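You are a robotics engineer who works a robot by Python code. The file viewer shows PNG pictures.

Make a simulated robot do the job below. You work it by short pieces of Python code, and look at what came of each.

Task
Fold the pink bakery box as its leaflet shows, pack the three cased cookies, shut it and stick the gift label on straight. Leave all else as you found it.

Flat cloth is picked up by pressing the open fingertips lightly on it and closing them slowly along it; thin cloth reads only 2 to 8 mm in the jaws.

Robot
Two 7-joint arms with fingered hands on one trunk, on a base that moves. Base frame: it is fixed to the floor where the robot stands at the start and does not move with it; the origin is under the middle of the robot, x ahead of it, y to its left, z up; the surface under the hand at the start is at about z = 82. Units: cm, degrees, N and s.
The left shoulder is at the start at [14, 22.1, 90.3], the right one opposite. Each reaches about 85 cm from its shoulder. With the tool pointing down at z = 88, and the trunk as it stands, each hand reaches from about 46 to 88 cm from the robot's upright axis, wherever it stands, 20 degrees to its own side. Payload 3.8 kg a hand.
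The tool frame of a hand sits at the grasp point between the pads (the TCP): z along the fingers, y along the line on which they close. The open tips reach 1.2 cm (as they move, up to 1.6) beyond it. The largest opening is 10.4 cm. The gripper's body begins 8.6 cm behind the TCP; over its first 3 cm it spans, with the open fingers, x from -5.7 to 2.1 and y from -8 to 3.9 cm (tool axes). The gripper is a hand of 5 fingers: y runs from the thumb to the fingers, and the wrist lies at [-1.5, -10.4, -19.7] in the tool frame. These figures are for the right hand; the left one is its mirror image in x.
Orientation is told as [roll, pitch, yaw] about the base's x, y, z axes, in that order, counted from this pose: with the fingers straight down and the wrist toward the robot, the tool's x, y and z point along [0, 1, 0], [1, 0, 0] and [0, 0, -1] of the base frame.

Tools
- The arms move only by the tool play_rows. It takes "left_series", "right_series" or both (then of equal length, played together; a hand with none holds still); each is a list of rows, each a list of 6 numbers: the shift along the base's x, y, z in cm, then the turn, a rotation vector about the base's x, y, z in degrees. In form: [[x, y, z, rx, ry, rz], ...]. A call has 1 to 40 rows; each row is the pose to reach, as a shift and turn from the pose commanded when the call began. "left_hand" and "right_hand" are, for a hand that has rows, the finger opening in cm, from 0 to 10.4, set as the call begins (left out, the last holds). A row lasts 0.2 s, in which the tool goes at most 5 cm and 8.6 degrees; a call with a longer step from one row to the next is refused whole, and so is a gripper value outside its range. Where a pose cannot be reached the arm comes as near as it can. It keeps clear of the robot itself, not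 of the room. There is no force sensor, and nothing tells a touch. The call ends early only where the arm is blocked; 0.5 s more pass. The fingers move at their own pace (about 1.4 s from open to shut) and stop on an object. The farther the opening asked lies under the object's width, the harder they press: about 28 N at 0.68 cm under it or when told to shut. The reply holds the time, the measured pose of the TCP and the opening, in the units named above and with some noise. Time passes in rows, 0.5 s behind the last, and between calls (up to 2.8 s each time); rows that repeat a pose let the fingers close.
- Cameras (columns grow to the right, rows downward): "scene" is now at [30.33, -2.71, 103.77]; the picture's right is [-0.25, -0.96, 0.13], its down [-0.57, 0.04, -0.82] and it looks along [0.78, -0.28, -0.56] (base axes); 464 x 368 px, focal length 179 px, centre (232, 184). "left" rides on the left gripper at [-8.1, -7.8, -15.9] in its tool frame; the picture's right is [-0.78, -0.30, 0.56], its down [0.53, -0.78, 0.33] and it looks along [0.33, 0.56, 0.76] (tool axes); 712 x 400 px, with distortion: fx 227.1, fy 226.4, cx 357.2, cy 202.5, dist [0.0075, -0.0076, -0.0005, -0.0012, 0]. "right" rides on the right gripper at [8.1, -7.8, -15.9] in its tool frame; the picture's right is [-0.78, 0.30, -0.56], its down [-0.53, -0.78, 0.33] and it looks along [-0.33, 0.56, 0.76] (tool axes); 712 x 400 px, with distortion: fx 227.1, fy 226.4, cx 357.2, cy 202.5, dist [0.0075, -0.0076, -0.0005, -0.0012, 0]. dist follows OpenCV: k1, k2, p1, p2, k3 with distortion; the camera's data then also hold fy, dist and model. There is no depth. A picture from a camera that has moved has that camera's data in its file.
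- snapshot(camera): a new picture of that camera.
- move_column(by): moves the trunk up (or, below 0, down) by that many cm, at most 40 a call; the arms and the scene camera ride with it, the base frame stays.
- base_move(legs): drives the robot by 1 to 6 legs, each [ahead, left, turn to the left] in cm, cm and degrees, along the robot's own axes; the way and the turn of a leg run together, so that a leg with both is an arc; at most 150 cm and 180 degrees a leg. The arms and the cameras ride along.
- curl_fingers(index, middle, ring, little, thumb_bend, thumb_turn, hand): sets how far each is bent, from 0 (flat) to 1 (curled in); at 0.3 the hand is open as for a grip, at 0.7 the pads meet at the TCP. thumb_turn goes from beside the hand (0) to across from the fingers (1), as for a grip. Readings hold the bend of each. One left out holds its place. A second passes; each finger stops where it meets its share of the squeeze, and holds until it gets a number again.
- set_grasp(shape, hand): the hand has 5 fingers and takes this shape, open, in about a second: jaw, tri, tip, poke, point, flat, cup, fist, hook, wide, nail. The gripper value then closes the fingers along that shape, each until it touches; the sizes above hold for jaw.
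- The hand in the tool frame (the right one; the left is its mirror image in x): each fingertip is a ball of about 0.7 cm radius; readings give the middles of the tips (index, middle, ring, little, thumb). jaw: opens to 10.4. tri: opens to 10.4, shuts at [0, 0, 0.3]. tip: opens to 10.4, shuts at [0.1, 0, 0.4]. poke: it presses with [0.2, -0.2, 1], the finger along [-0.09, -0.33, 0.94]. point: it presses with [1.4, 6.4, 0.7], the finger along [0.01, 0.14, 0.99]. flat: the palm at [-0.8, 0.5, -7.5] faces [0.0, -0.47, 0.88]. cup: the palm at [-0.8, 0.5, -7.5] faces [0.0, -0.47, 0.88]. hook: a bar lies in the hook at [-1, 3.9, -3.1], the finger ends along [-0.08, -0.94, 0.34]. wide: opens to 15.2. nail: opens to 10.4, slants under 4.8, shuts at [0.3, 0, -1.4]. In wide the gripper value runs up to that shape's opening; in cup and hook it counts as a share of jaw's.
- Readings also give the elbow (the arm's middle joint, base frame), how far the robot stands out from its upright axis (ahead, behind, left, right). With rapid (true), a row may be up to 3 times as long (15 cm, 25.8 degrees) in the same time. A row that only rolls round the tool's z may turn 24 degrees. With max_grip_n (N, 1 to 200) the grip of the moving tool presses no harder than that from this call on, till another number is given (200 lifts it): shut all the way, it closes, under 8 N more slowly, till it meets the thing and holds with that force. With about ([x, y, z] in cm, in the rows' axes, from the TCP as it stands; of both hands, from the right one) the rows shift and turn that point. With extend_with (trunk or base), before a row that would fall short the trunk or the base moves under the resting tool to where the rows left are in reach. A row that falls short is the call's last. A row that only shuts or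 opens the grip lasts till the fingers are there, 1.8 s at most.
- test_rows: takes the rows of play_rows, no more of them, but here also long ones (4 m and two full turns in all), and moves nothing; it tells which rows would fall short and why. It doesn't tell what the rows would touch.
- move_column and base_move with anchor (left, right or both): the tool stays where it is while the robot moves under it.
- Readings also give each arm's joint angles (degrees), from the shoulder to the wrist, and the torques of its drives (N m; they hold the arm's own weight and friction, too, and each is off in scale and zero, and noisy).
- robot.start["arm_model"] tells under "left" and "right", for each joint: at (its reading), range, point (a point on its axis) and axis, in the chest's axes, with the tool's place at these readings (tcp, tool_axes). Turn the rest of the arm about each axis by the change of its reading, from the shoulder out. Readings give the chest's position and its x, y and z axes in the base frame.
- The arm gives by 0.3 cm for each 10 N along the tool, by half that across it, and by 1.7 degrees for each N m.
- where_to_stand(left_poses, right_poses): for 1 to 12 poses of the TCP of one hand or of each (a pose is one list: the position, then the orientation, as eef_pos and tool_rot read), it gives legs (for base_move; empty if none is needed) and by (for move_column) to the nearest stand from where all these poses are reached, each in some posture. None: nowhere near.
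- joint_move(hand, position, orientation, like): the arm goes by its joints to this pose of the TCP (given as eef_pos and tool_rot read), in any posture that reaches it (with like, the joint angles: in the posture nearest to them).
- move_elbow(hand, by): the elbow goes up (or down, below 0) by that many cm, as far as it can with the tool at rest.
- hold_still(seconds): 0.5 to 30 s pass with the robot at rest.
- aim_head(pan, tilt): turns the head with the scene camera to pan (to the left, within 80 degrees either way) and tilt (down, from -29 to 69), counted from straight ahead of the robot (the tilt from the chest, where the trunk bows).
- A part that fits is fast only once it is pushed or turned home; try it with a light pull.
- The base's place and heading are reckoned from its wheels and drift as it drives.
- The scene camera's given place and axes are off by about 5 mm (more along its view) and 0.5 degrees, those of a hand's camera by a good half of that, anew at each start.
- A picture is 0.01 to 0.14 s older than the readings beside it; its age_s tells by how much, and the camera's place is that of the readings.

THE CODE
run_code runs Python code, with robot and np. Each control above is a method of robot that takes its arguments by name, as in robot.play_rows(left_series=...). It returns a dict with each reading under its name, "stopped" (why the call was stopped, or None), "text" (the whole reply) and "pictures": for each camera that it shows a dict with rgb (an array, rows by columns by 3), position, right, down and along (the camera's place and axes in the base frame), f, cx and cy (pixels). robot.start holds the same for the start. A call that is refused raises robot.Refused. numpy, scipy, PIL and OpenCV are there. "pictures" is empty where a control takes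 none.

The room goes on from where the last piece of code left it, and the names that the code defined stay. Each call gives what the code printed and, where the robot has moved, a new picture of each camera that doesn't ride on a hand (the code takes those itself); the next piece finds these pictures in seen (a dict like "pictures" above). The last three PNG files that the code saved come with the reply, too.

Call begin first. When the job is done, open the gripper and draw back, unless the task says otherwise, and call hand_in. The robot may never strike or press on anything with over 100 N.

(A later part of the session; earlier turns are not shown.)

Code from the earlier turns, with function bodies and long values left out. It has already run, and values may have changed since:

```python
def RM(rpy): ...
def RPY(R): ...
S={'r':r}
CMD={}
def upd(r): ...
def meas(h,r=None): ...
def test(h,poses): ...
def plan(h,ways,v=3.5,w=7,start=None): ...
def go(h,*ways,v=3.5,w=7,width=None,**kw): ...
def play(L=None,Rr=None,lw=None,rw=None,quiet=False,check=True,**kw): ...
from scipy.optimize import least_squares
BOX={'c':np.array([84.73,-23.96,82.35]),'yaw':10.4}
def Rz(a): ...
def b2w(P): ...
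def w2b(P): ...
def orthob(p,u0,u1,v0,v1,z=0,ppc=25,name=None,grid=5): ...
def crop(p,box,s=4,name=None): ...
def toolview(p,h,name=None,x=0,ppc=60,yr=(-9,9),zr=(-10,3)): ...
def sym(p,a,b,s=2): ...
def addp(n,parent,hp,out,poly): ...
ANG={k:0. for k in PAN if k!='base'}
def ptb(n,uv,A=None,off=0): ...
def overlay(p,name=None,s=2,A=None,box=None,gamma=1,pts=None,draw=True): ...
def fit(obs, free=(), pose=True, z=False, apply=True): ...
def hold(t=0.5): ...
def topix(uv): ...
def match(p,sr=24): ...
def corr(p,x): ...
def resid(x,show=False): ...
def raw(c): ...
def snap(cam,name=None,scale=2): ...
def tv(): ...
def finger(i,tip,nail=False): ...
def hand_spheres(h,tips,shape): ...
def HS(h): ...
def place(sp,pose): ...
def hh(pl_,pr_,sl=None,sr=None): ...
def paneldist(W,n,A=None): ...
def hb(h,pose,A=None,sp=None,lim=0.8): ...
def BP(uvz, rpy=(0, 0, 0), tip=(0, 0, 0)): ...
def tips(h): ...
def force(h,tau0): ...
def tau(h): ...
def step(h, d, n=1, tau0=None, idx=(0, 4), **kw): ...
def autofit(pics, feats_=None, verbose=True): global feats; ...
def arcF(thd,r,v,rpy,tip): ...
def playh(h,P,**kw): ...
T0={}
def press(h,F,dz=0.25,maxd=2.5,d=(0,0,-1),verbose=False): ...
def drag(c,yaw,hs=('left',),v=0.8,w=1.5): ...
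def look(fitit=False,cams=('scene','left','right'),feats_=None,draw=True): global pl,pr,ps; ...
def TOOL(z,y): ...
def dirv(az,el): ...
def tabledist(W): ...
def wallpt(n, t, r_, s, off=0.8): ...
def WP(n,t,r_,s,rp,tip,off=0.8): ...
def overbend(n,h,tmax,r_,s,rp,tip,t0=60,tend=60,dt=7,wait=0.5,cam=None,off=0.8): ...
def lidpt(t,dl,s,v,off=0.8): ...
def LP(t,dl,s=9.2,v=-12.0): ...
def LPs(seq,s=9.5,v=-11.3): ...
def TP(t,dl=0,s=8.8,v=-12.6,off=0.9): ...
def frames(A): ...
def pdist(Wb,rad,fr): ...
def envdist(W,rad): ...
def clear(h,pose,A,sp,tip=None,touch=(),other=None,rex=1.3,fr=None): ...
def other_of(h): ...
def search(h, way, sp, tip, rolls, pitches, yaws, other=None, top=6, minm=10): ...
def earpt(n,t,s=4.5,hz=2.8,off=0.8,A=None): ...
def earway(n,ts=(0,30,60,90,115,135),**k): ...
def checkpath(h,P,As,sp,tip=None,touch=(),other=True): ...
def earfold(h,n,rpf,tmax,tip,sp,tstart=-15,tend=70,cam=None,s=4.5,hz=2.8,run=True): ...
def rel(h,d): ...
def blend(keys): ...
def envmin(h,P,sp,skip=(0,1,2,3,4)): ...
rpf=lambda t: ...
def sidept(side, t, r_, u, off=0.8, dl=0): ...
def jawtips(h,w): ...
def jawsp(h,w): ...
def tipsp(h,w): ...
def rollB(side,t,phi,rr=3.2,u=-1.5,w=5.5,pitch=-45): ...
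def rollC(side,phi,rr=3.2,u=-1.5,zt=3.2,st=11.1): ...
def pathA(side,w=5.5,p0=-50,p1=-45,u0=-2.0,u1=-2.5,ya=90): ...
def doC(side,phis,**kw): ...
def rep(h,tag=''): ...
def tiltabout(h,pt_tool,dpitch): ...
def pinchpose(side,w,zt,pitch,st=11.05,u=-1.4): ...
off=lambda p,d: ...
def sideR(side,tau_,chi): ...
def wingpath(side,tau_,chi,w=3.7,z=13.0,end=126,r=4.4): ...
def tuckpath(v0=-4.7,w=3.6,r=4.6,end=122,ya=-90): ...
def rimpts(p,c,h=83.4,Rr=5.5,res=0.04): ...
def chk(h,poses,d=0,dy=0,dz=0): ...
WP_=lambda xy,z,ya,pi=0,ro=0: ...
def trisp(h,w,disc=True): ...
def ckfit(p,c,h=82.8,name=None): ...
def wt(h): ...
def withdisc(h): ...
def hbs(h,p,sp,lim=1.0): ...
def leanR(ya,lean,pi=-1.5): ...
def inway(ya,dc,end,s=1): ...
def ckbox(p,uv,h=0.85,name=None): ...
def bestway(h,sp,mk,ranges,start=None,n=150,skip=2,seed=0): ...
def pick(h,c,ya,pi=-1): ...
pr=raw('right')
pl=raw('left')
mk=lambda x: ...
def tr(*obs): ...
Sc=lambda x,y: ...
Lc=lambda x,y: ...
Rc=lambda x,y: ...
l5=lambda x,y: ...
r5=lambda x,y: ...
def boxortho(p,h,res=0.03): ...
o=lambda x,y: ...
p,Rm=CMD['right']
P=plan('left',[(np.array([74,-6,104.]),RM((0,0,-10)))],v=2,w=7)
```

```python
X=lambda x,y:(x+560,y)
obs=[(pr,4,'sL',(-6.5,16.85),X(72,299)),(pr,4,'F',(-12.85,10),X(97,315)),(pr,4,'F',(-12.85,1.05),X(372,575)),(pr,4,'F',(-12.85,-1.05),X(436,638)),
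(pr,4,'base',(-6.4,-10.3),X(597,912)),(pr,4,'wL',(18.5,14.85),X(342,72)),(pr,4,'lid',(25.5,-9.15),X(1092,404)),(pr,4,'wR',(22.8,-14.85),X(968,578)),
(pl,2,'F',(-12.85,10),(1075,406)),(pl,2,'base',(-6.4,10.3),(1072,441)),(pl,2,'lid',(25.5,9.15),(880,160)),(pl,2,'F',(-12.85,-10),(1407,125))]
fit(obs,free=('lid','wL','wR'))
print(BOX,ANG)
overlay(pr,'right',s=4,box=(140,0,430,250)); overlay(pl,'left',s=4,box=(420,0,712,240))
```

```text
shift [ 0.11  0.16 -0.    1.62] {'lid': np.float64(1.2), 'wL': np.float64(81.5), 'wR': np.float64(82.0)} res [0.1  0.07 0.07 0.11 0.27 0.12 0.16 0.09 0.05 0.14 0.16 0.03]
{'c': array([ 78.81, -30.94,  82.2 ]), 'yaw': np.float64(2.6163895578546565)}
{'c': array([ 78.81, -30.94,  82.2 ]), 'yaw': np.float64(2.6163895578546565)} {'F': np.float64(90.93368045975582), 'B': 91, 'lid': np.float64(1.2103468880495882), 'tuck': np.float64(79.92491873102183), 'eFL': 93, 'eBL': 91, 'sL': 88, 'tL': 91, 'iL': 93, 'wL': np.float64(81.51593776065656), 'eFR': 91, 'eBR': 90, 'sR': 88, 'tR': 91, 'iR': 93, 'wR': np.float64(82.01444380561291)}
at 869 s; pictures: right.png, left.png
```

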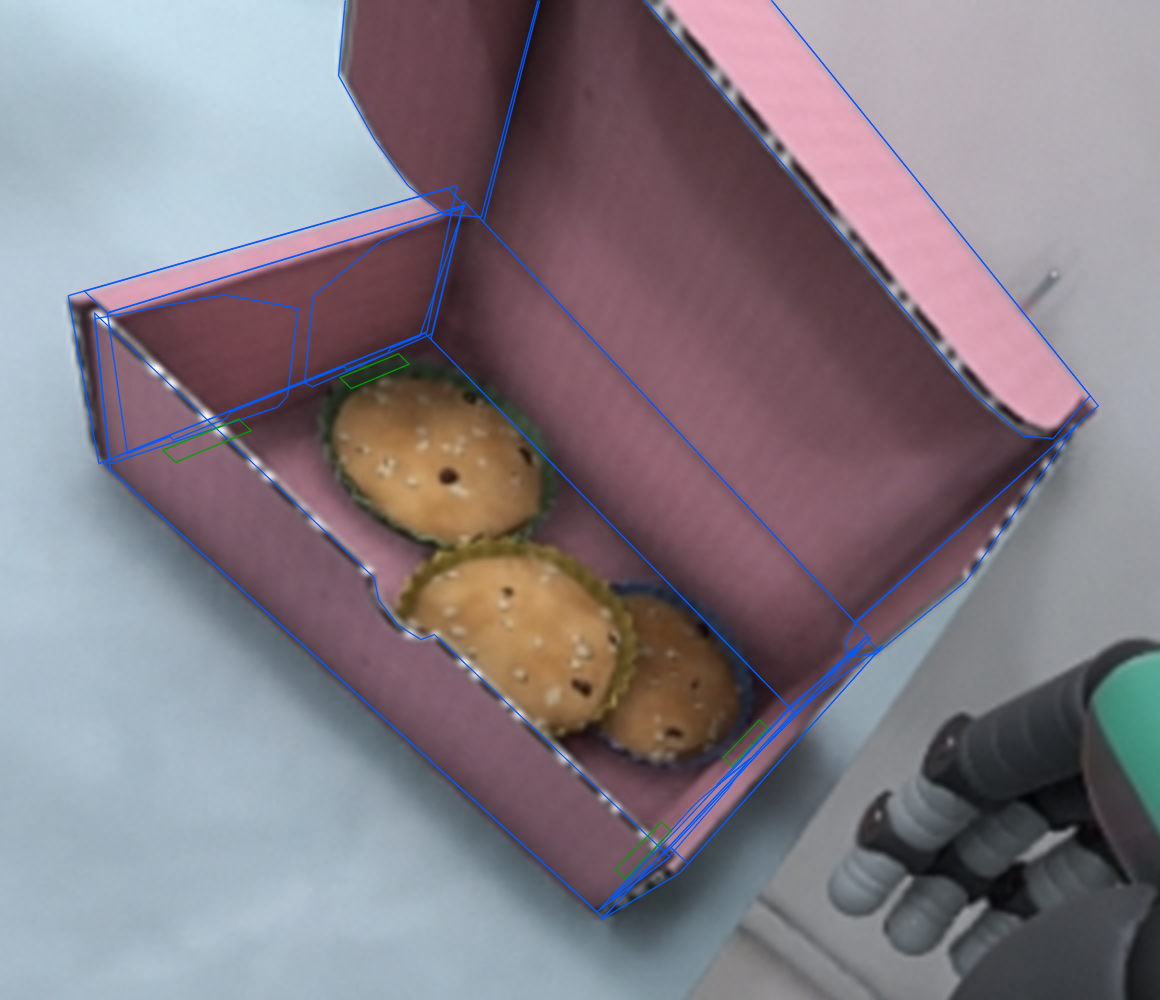

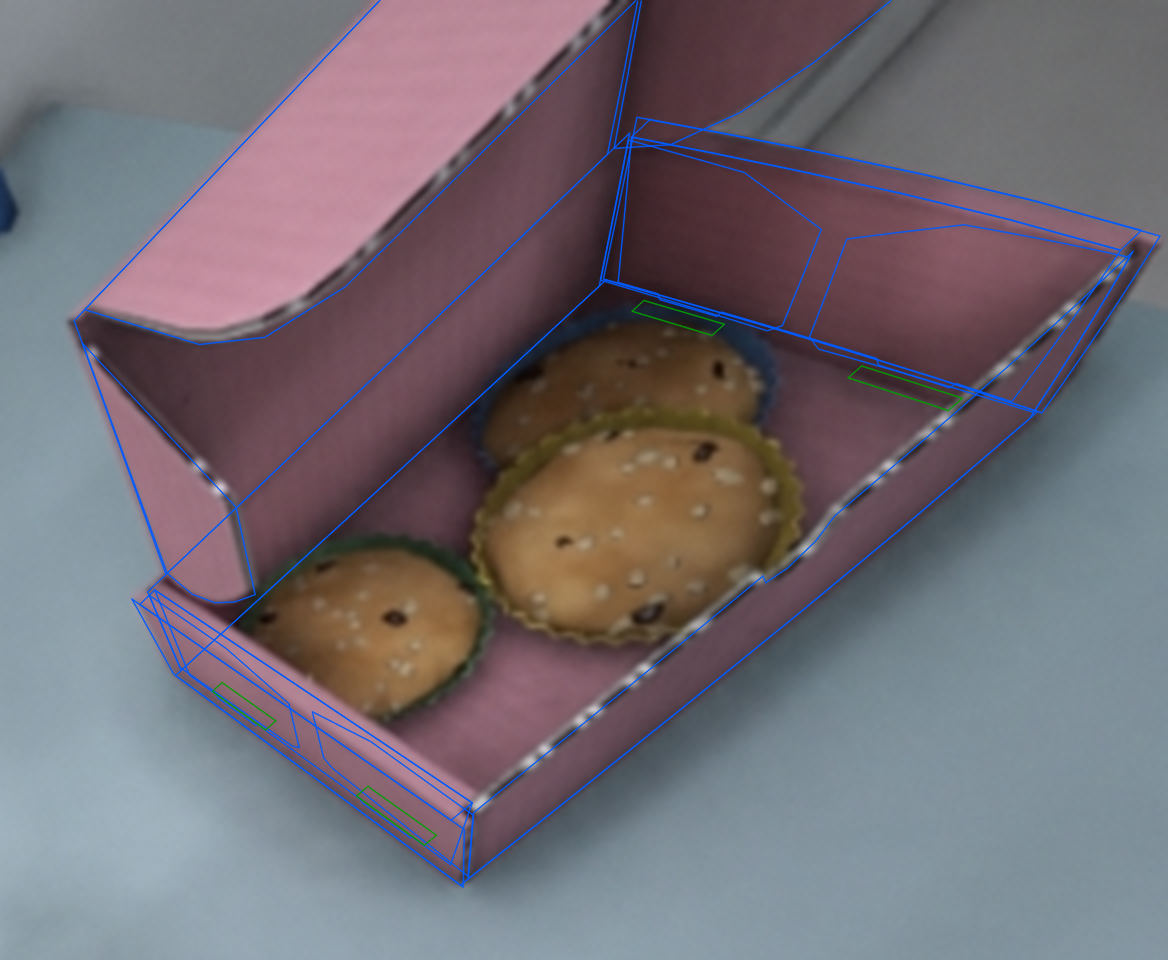

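```python
HU,HZ=6.3,6.5
def lidP(th,r,o=0.78):
    t=np.radians(th); return np.array([HU-r*np.sin(t)+o*np.cos(t), HZ+r*np.cos(t)+o*np.sin(t)])
def tuckP(th,ph,r,o=0.78):
    C=lidP(th,12.6,0); a=np.radians(th+ph); return C+np.array([-r*np.sin(a)+o*np.cos(a), r*np.cos(a)+o*np.sin(a)])
def closer(th,pi,w,v0=0.5,r=10.0,o=0.78):
    tp=jawtips('left',w)[0].copy(); tp[0]=0
    u,z=lidP(th,r,o); return BP((u,v0,z),(0,pi,0),tp)
def thumbinfo(th,pi,w,r=10.0):
    p=closer(th,pi,w,r=r); T=w2b(p[0]+p[1]@jawtips('left',w)[4]); d=np.array([T[0],T[2]])-lidP(th,12.6,0)
    L=np.linalg.norm(d); a=np.degrees(np.arctan2(-d[0],d[1]))%360
    return np.round(T,2), round(a+np.degrees(np.arcsin(min(1,0.78/L)))-th,1), round(np.sqrt(max(0,L*L-0.6)),2)
def Aof(th,ph=80):
    A=dict(ANG); A['lid']=th; A['tuck']=ph
    if th>25: A['wL']=A['wR']=82+min(1,(th-25)/20)*5.5
    return A
def holder(w=4.0,roll=-30,uc=-2.4,s=10.2,z=7.35,pi=0):
    T=jawtips('right',w)
    def res(x):
        Rm=RM((roll,x[0],x[1])); d=Rm@(T[0]-T[4]); return [d[1],d[2]]
    x=least_squares(res,[0,0]).x
    return BP((uc,-s,z),(roll,x[0],x[1]),(T[0]+T[4])/2)
for ro in (-30,30):
    H=holder(roll=ro); print(ro,RPY(H[1]),np.round(w2b(H[0]+jawtips('right',4)@H[1].T),2).tolist(), 'wrist',w2b(H[0]+H[1]@np.array([-1.5,-10.4,-19.7])).round(1))
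for th,pi,w in [(0,0,8.5),(20,0,8.5),(35,-5,8.5),(48,-15,8.5),(48,-15,6),(48,-18,4.5),(48,-20,3.5),(48,-20,3.0),(55,-25,3.0),(62,-32,3.0),(68,-38,3.0)]:
    print(th,pi,w,thumbinfo(th,pi,w))
```

```text
-30 [-30.    -4.02  -2.25] [[0.37, -10.2, 7.35], [0.18, -11.68, 8.16], [0.1, -12.9, 9.33], [-0.08, -13.45, 11.35], [-5.17, -10.2, 7.35]] wrist [-13.2  -0.8  24.8]
30 [30.    2.22 -3.29] [[0.37, -10.2, 7.35], [0.18, -11.64, 6.47], [0.1, -13.26, 5.99], [-0.08, -15.29, 6.51], [-5.17, -10.2, 7.35]] wrist [-13.2 -20.7  24.2]
0 0 8.5 (array([-2.92,  0.5 , 16.6 ]), np.float64(109.9), np.float64(9.52))
20 0 8.5 (array([-6.39,  0.5 , 16.26]), np.float64(89.1), np.float64(8.6))
35 -5 8.5 (array([-8.77,  0.5 , 14.37]), np.float64(77.8), np.float64(8.18))
48 -15 8.5 (array([-10.29,   0.5 ,  11.28]), np.float64(74.3), np.float64(8.06))
48 -15 6 (array([-7.88,  0.5 , 11.93]), np.float64(81.9), np.float64(5.62))
48 -18 4.5 (array([-6.35,  0.5 , 12.01]), np.float64(93.9), np.float64(4.32))
48 -20 3.5 (array([-5.34,  0.5 , 12.15]), np.float64(105.2), np.float64(3.51))
48 -20 3.0 (array([-4.87,  0.5 , 12.33]), np.float64(111.5), np.float64(3.08))
55 -25 3.0 (array([-5.56,  0.5 , 11.06]), np.float64(109.6), np.float64(2.98))
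62 -32 3.0 (array([-6.03,  0.5 ,  9.58]), np.float64(109.6), np.float64(2.98))
68 -38 3.0 (array([-6.29,  0.5 ,  8.28]), np.float64(109.6), np.float64(2.98))
at 869 s; pictures: none, as the robot has not moved
```

```python
H=holder(roll=30); spR=jawsp('right',4)
SEQ=[(0,0,8.5,80),(10,0,8.5,80),(20,0,8.5,80),(30,0,8.5,80),(40,-3,8.5,80),(48,-7,8.5,80),(48,-7,6,80),(48,-12,4.5,88),(48,-17,3.5,102),(50,-21,2.8,112),(56,-26,2.8,112),(62,-31,2.8,112),(68,-36,2.8,112),(68,-36,5,102),(76,-25,5,96),(84,-15,5,93),(90,-10,5,92)]
for th,pi,w,ph in SEQ:
    p=closer(th,pi,w); A=Aof(th,ph); sp=jawsp('left',w)
    print(th,pi,w,thumbinfo(th,pi,w)[1:],'L',hb('left',p,A,sp,1.0),'| R',{k:v for k,v in hb('right',H,A,spR,0.8).items() if k in('wR','lid','tuck')},'| hh',hh(p,H,sp,spR))
PL=plan('left',[BP((1.5,8,27),(0,0,0)),off(closer(0,0,8.5),(1,0,8))]+[closer(*s[:3]) for s in SEQ],v=4,w=8)
print(len(PL),test('left',PL[:40]).split('\n')[0]); print(chk('left',PL))
PR=plan('right',[off(H,(0,-2,5)),H],v=2); print(test('right',PR).split('\n')[0]); print(chk('right',PR))
```

```text
0 0 8.5 (np.float64(109.9), np.float64(9.52)) L {'lid': (-0.0, 'little', 'out'), 'tuck': (-0.0, 'little', 'out')} | R {} | hh (np.float64(3.8), 'cam', 'cam')
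10 0 8.5 (np.float64(99.8), np.float64(9.05)) L {'lid': (0.3, 'middle', 'out'), 'tuck': (0.5, 'little', 'out')} | R {'wR': (0.5, 'index', 'out')} | hh (np.float64(2.9), 'cam', 'cam')
20 0 8.5 (np.float64(89.1), np.float64(8.6)) L {'lid': (0.2, 'middle', 'out'), 'tuck': (0.9, 'little', 'out')} | R {'wR': (0.2, 'index', 'out')} | hh (np.float64(2.2), 'cam', 'cam')
30 0 8.5 (np.float64(77.8), np.float64(8.18)) L {'lid': (0.2, 'middle', 'out')} | R {'wR': (-0.2, 'index', 'out')} | hh (np.float64(1.6), 'cam', 'cam')
40 -3 8.5 (np.float64(69.5), np.float64(7.92)) L {'lid': (0.2, 'middle', 'out')} | R {'wR': (0.1, 'index', 'out')} | hh (np.float64(1.1), 'cam', 'cam')
48 -7 8.5 (np.float64(64.7), np.float64(7.78)) L {'lid': (0.2, 'middle', 'out')} | R {'wR': (0.2, 'index', 'out')} | hh (np.float64(1.7), 'cam', 'cam')
48 -7 6 (np.float64(71.9), np.float64(5.32)) L {'lid': (0.2, 'middle', 'out'), 'tuck': (0.9, 'thumb', 'out')} | R {'wR': (0.2, 'index', 'out')} | hh (np.float64(0.8), 'cam', 'cam')
48 -12 4.5 (np.float64(86.8), np.float64(4.07)) L {'lid': (0.2, 'middle', 'out'), 'tuck': (0.2, 'thumb', 'out')} | R {'wR': (0.2, 'index', 'out')} | hh (np.float64(0.9), 'cam', 'cam')
48 -17 3.5 (np.float64(102.0), np.float64(3.37)) L {'lid': (0.2, 'middle', 'out'), 'tuck': (0.1, 'thumb', 'out')} | R {'wR': (0.2, 'index', 'out')} | hh (np.float64(1.5), 'cam', 'cam')
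50 -21 2.8 (np.float64(113.6), np.float64(2.86)) L {'lid': (0.3, 'middle', 'out'), 'tuck': (-0.1, 'thumb', 'out')} | R {'wR': (0.2, 'index', 'out')} | hh (np.float64(2.3), 'cam', 'cam')
56 -26 2.8 (np.float64(112.7), np.float64(2.81)) L {'lid': (0.2, 'middle', 'out'), 'tuck': (-0.0, 'thumb', 'out')} | R {'wR': (0.1, 'thumb', 'out')} | hh (np.float64(4.4), 'cam', 'cam')
62 -31 2.8 (np.float64(111.8), np.float64(2.76)) L {'lid': (0.2, 'middle', 'out'), 'tuck': (0.0, 'thumb', 'out')} | R {'wR': (0.2, 'thumb', 'out')} | hh (np.float64(6.7), 'cam', 'cam')
68 -36 2.8 (np.float64(110.8), np.float64(2.72)) L {'lid': (0.2, 'middle', 'out'), 'tuck': (0.1, 'thumb', 'out')} | R {'tuck': (0.7, 'thumb', 'in'), 'wR': (0.2, 'thumb', 'out')} | hh (np.float64(8.9), 'cam', 'cam')
68 -36 5 (np.float64(88.2), np.float64(4.71)) L {'lid': (0.2, 'middle', 'out')} | R {'wR': (0.2, 'thumb', 'out')} | hh (np.float64(9.6), 'index', 'thumb')
76 -25 5 (np.float64(63.1), np.float64(4.02)) L {'lid': (0.2, 'middle', 'out')} | R {'lid': (0.5, 'index', 'in'), 'wR': (0.3, 'thumb', 'out')} | hh (np.float64(8.0), 'cam', 'cam')
84 -15 5 (np.float64(34.4), np.float64(3.71)) L {'lid': (0.2, 'middle', 'out')} | R {'lid': (0.3, 'thumb', 'in'), 'wR': (0.3, 'thumb', 'out')} | hh (np.float64(6.0), 'cam', 'cam')
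90 -10 5 (np.float64(15.5), np.float64(3.75)) L {'lid': (0.2, 'middle', 'out')} | R {'lid': (0.7, 'index', 'out'), 'wR': (0.8, 'thumb', 'out')} | hh (np.float64(5.0), 'cam', 'cam')
28 every row is in reach
[(33, 57, 98), (32, 51, 96), (30, 45, 93), (28, 39, 89), (27, 32, 85), (27, 27, 81), (28, 20, 77), (29, 22, 81), (30, 23, 84), (32, 24, 86), (31, 27, 91), (30, 29, 96), (29, 30, 100), (29, 33, 107), (29, 35, 113), (29, 34, 110), (30, 34, 112), (30, 34, 114), (28, 33, 116), (24, 30, 120), (22, 24, 122), (20, 19, 124), (19, 18, 125), (20, 18, 124), (21, 20, 123), (22, 24, 122), (24, 30, 120), (27, 34, 117)]
every row is in reach
[(23, 52, 121), (25, 52, 119), (26, 52, 118), (28, 52, 116), (30, 52, 114), (31, 51, 113), (32, 49, 112), (32, 48, 112), (33, 46, 111)]
at 869 s; pictures: scene
```

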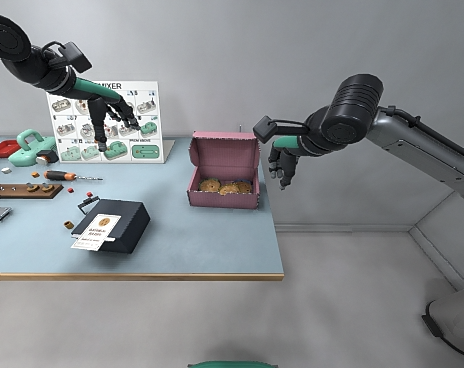

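```python
V0=2.5
H=holder(w=3.3,roll=38,uc=-3.0,s=10.2); spR=jawsp('right',3.3)
print(np.round(w2b(H[0]+jawtips('right',3.3)@H[1].T),2).tolist())
print([round(float(hh(closer(th,pi,w,V0),H,jawsp('left',w),spR)[0]),1) for th,pi,w,ph in SEQ])
print(hb('right',H,ANG,spR,0.8))
PR=plan('right',[off(H,(-2,-3,6)),off(H,(0,0,1.2))],v=1.5,w=6)
checkpath('right',PR,ANG,spR)
play(Rr=PR,rw=3.3,max_grip_n=200); rep('right')
look(cams=('left','right'))
overlay(pl,'left',s=5,box=(540,0,712,150))
```

```text
[[-0.58, -10.2, 7.35], [-0.79, -11.5, 6.28], [-0.9, -13.03, 5.59], [-1.08, -15.08, 5.78], [-5.42, -10.2, 7.35]]
[6.8, 6.1, 5.5, 5.0, 4.6, 4.8, 4.3, 4.3, 4.6, 5.1, 6.6, 8.3, 10.2, 11.1, 9.4, 7.7, 6.9]
{'F': (0.6, 'thumb', 'in'), 'eFR': (0.5, 'thumb', 'out'), 'sR': (0.1, 'thumb', 'in'), 'tR': (0.1, 'thumb', 'out'), 'iR': (0.2, 'thumb', 'in')}
min clearance 0.47 ('tR', 'middle') at 12 of 13
right pos [ 76.17 -41.73  90.72] rpy [37.9  3.5 -3.5] err [-0.13 -0.02 -0.09] [-0.1   0.04  0.23] w 3.27 elbow [46.46, -80.07, 98.69]
 w 3.27 idx [ -0.67 -10.17   8.46] mid [ -0.92 -11.55   7.4 ] ring [ -1.14 -13.07   6.68] th [ -5.6  -10.17   8.4 ] F [ 0.9  0.1 -0.4]
at 872 s; pictures: scene, right.png, left.png
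```

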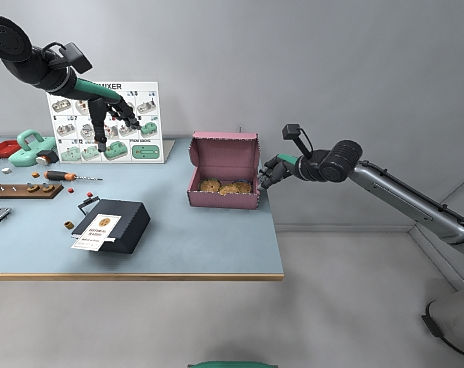

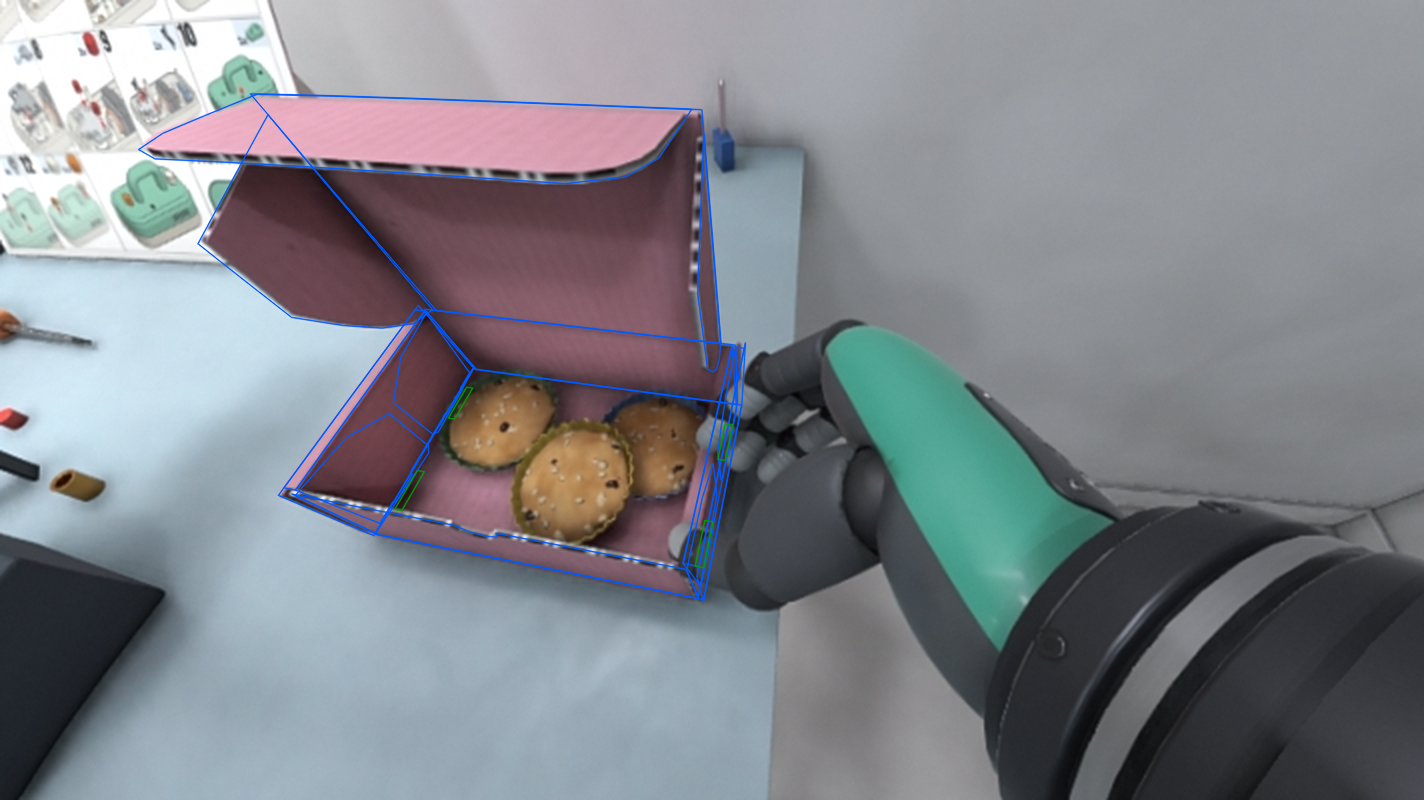

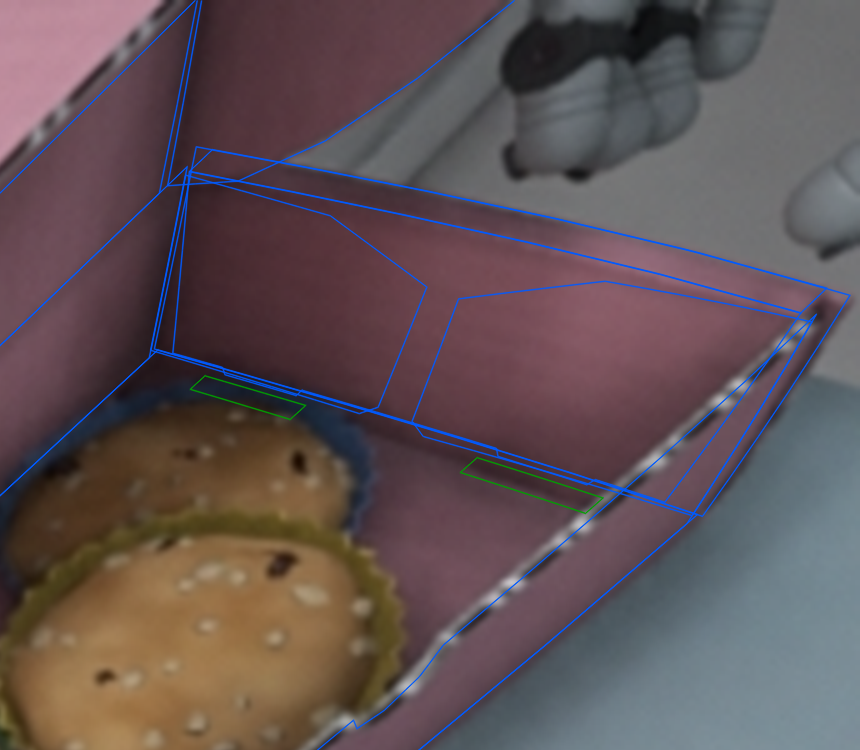

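```python
overlay(pr,'r0',s=7,box=(310,140,410,310),draw=False,gamma=0.8)
pts=[b2w((u,-s,6.6)) for u in (-6,-3,0,3,6) for s in (9.0,9.5,10.0,10.5)]
overlay(pr,'r1',s=7,box=(310,140,410,310),draw=False,gamma=0.8,pts=np.array(pts))
print(w2b(pr['position']))
```

```text
[-10.28 -13.16  26.58]
at 872 s; pictures: r0.png, r1.png
```

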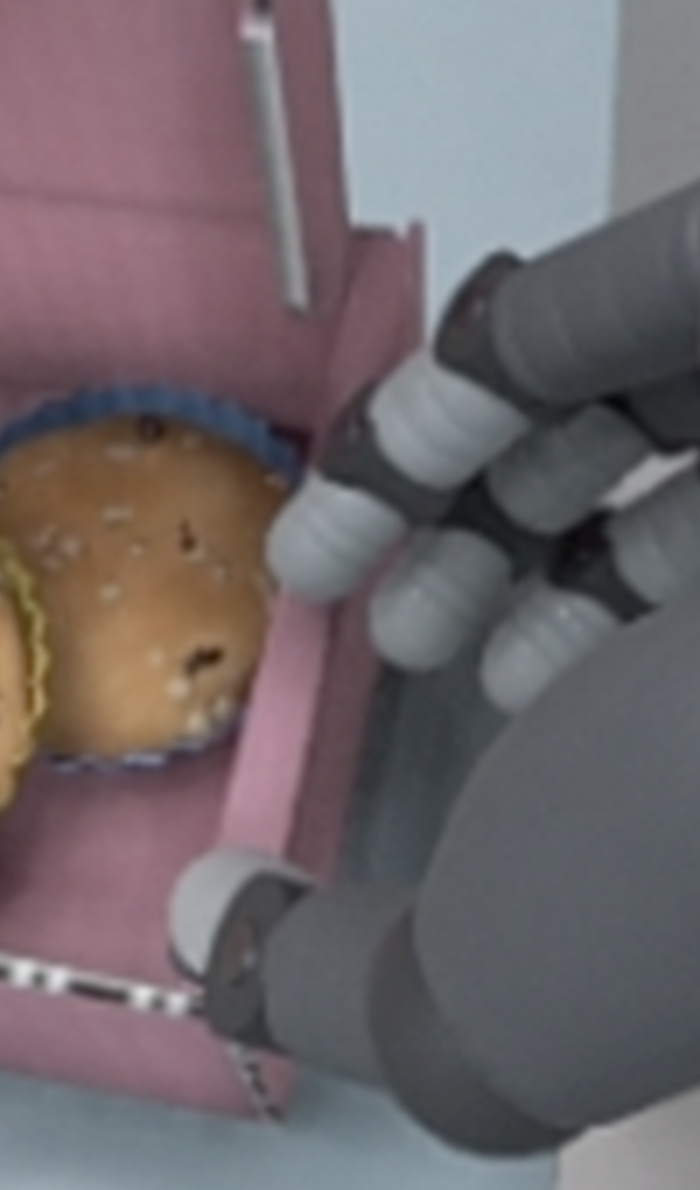

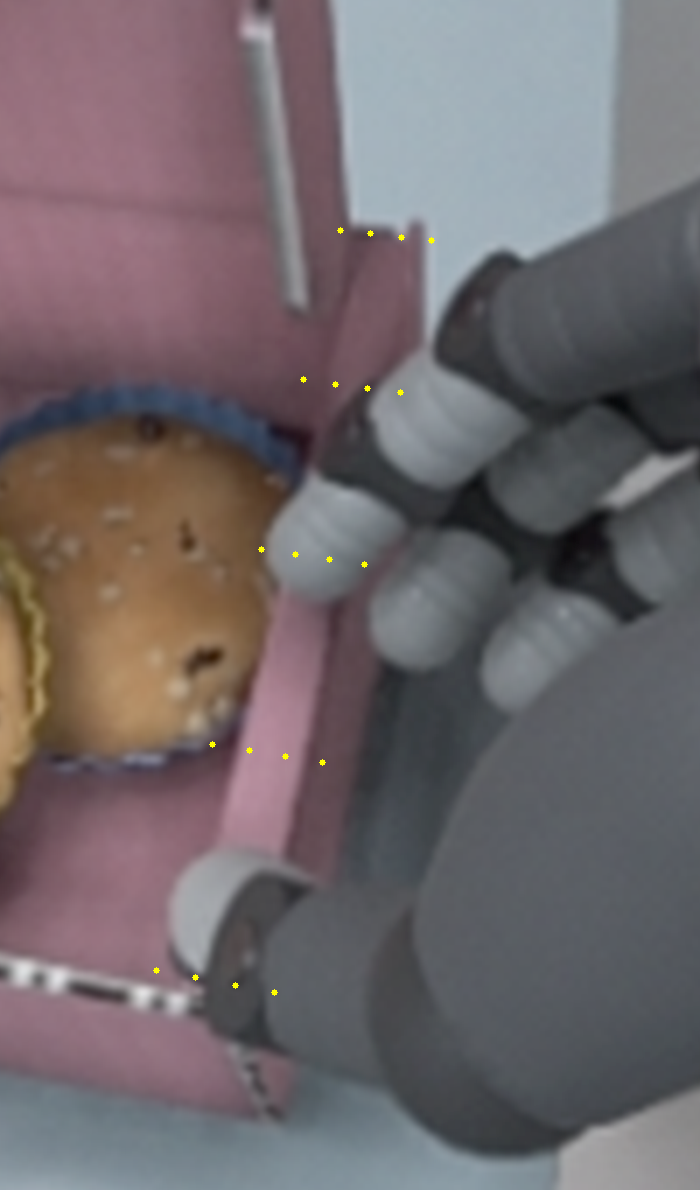

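```python
go('right',off(H,(0.1,0.08,0.5)),v=0.5,quiet=True)
press('right',12,dz=0.2,maxd=1.8,verbose=True)
rep('right')
look(cams=('right',))
```

```text
0.4 2.7 [ -0.41 -10.01   7.67  -5.21 -10.03   7.73]
0.6 4.9 [ -0.49  -9.98   7.47  -5.29 -10.01   7.53]
0.8 7.3 [ -0.54 -10.1    7.54  -5.34  -9.95   7.6 ]
1.0 11.4 [ -0.65 -10.3    7.4   -5.33 -10.1    7.69]
1.2 13.7 [ -0.52 -10.21   7.41  -5.25  -9.88   7.56]
right pressed 1.2 F [-1.92 -1.56 13.73] tips [ -0.52 -10.21   7.41  -0.61 -11.43   6.21  -5.25  -9.88   7.56]
 w 3.52 idx [ -0.52 -10.21   7.41] mid [ -0.61 -11.43   6.21] ring [ -0.88 -12.98   5.56] th [-5.25 -9.88  7.56] F [-1.9 -1.6 13.7]
at 877 s; pictures: scene, right.png
```

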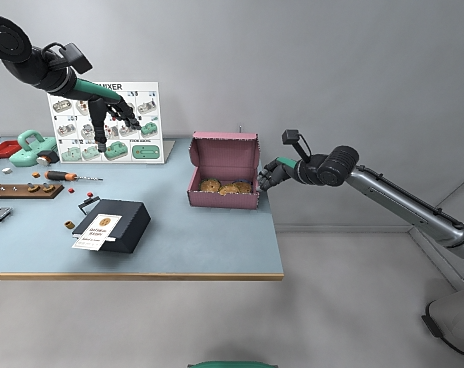

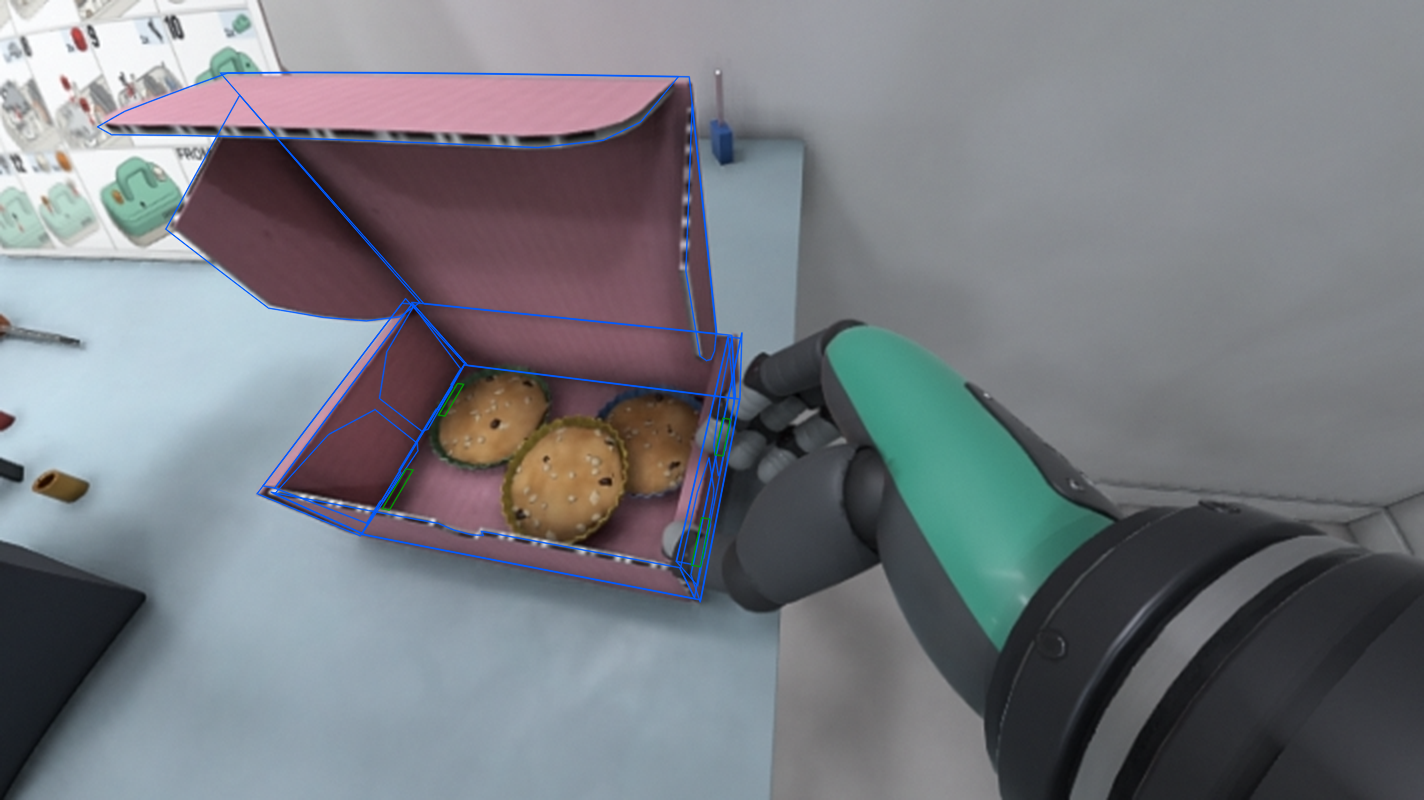

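```python
sp=jawsp('left',8.5)
c0=closer(0,0,8.5,V0)
PL=plan('left',[BP((0,15,26),(0,0,-3)),off(c0,(1.0,0,8))],v=2.5,w=6)+plan('left',[off(c0,(1.0,0,0))],v=1.2,start=off(c0,(1.0,0,8)))
checkpath('left',PL,ANG,sp)
play(L=PL,lw=8.5); T0['left']=tau('left'); rep('left'); rep('right')
look(cams=('scene','left','right'))
```

```text
min clearance 0.73 ('tuck', 'thumb') at 17 of 18
left pos [ 81.72 -28.43  99.1 ] rpy [0.  0.  2.5] err [-0.1  -0.13  0.08] [ 0.    0.   -0.12] w 8.66 elbow [49.63, -4.97, 108.4]
 w 8.66 idx [ 7.58  1.78 16.26] mid [ 7.93  3.51 16.46] ring [ 8.11  5.08 16.94] th [-1.96  2.42 16.61] F [0. 0. 0.]
 w 3.35 idx [ -0.64 -10.34   7.65] mid [ -0.73 -11.56   6.44] ring [ -1.   -13.1    5.79] th [ -5.44 -10.15   7.63] F [-1.3 -0.1 15.1]
at 882 s; pictures: scene, scene.png, left.png, right.png
```

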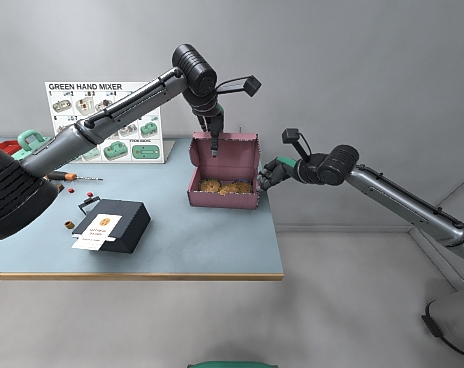

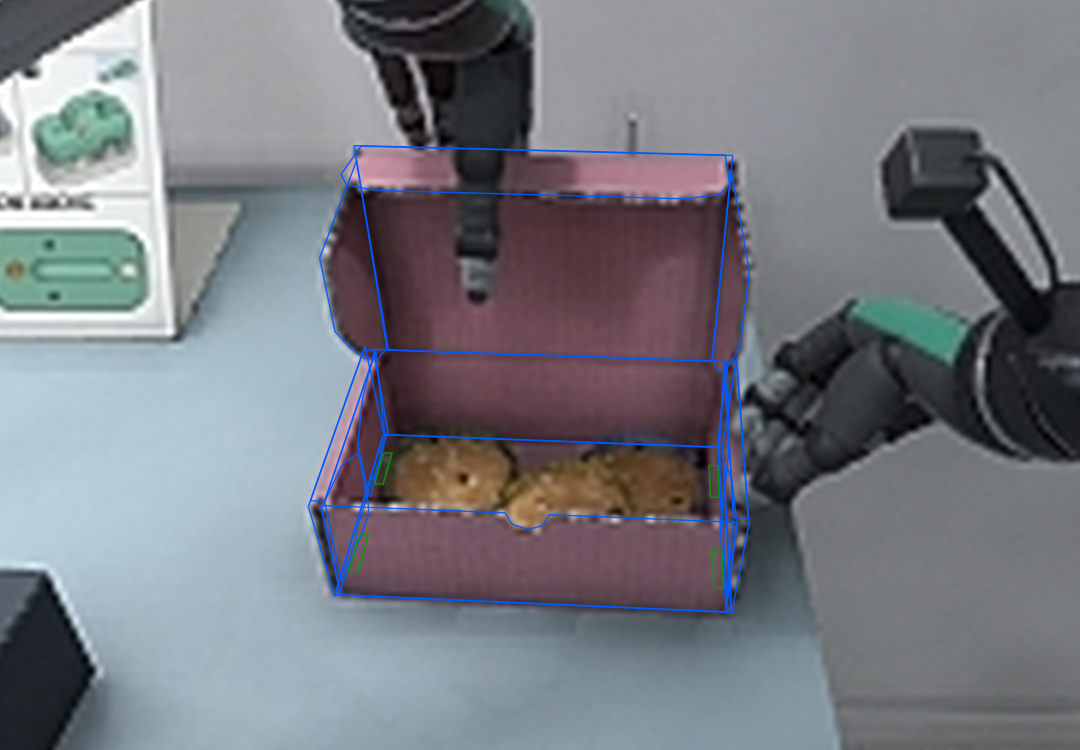

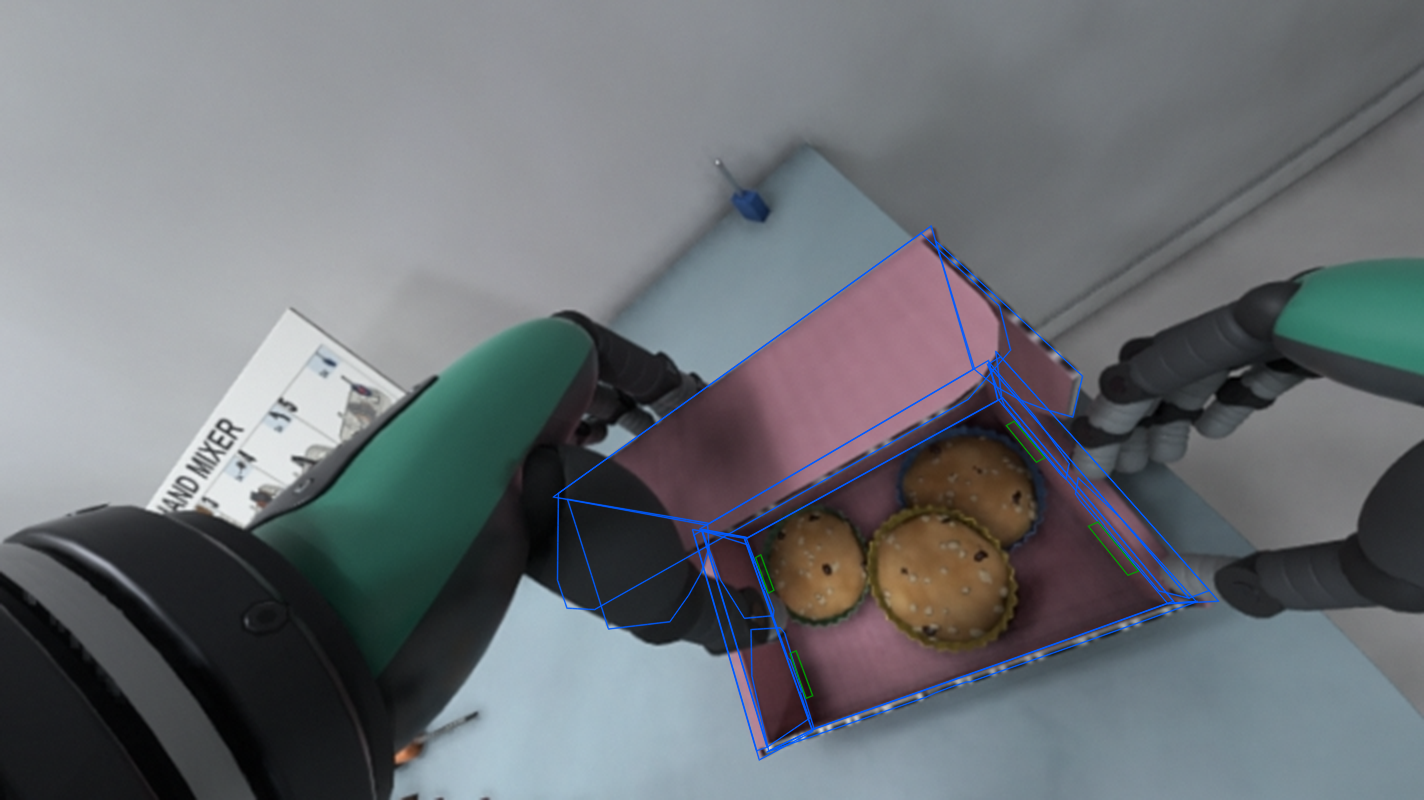

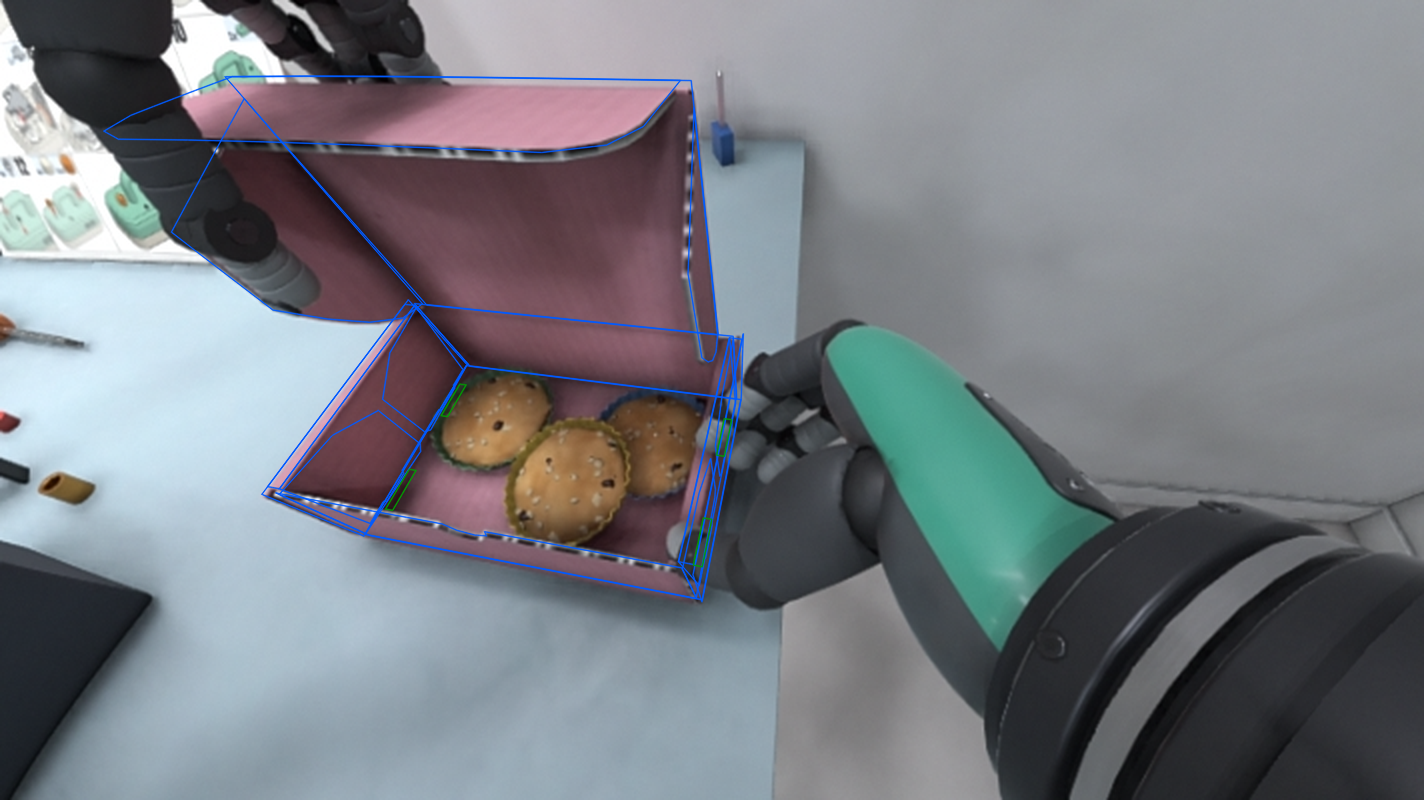

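```python
def swing(seq,v=0.7,lw=None,cams=('scene','left','right'),draw=True,ph=None):
    P=plan('left',[closer(th,pi,w,V0) for th,pi,w in seq],v=v,w=3)
    play(L=P,lw=lw,quiet=True); ANG['lid']=seq[-1][0]
    if ph is not None: ANG['tuck']=ph
    rep('left'); rep('right'); look(cams=cams,draw=draw)
swing([(0,0,8.5),(7,0,8.5),(14,0,8.5),(20,0,8.5)])
```

```text
w 8.35 idx [ 3.73  1.94 16.17] mid [ 3.64  3.67 16.17] ring [ 3.75  5.27 16.65] th [-6.3   2.56 16.31] F [1.6 1.2 2.1]
 w 3.35 idx [ -0.64 -10.32   7.61] mid [ -0.73 -11.55   6.41] ring [ -1.   -13.09   5.76] th [ -5.44 -10.14   7.6 ] F [-2.  -0.5 15.3]
at 884 s; pictures: scene, scene.png, left.png, right.png
```

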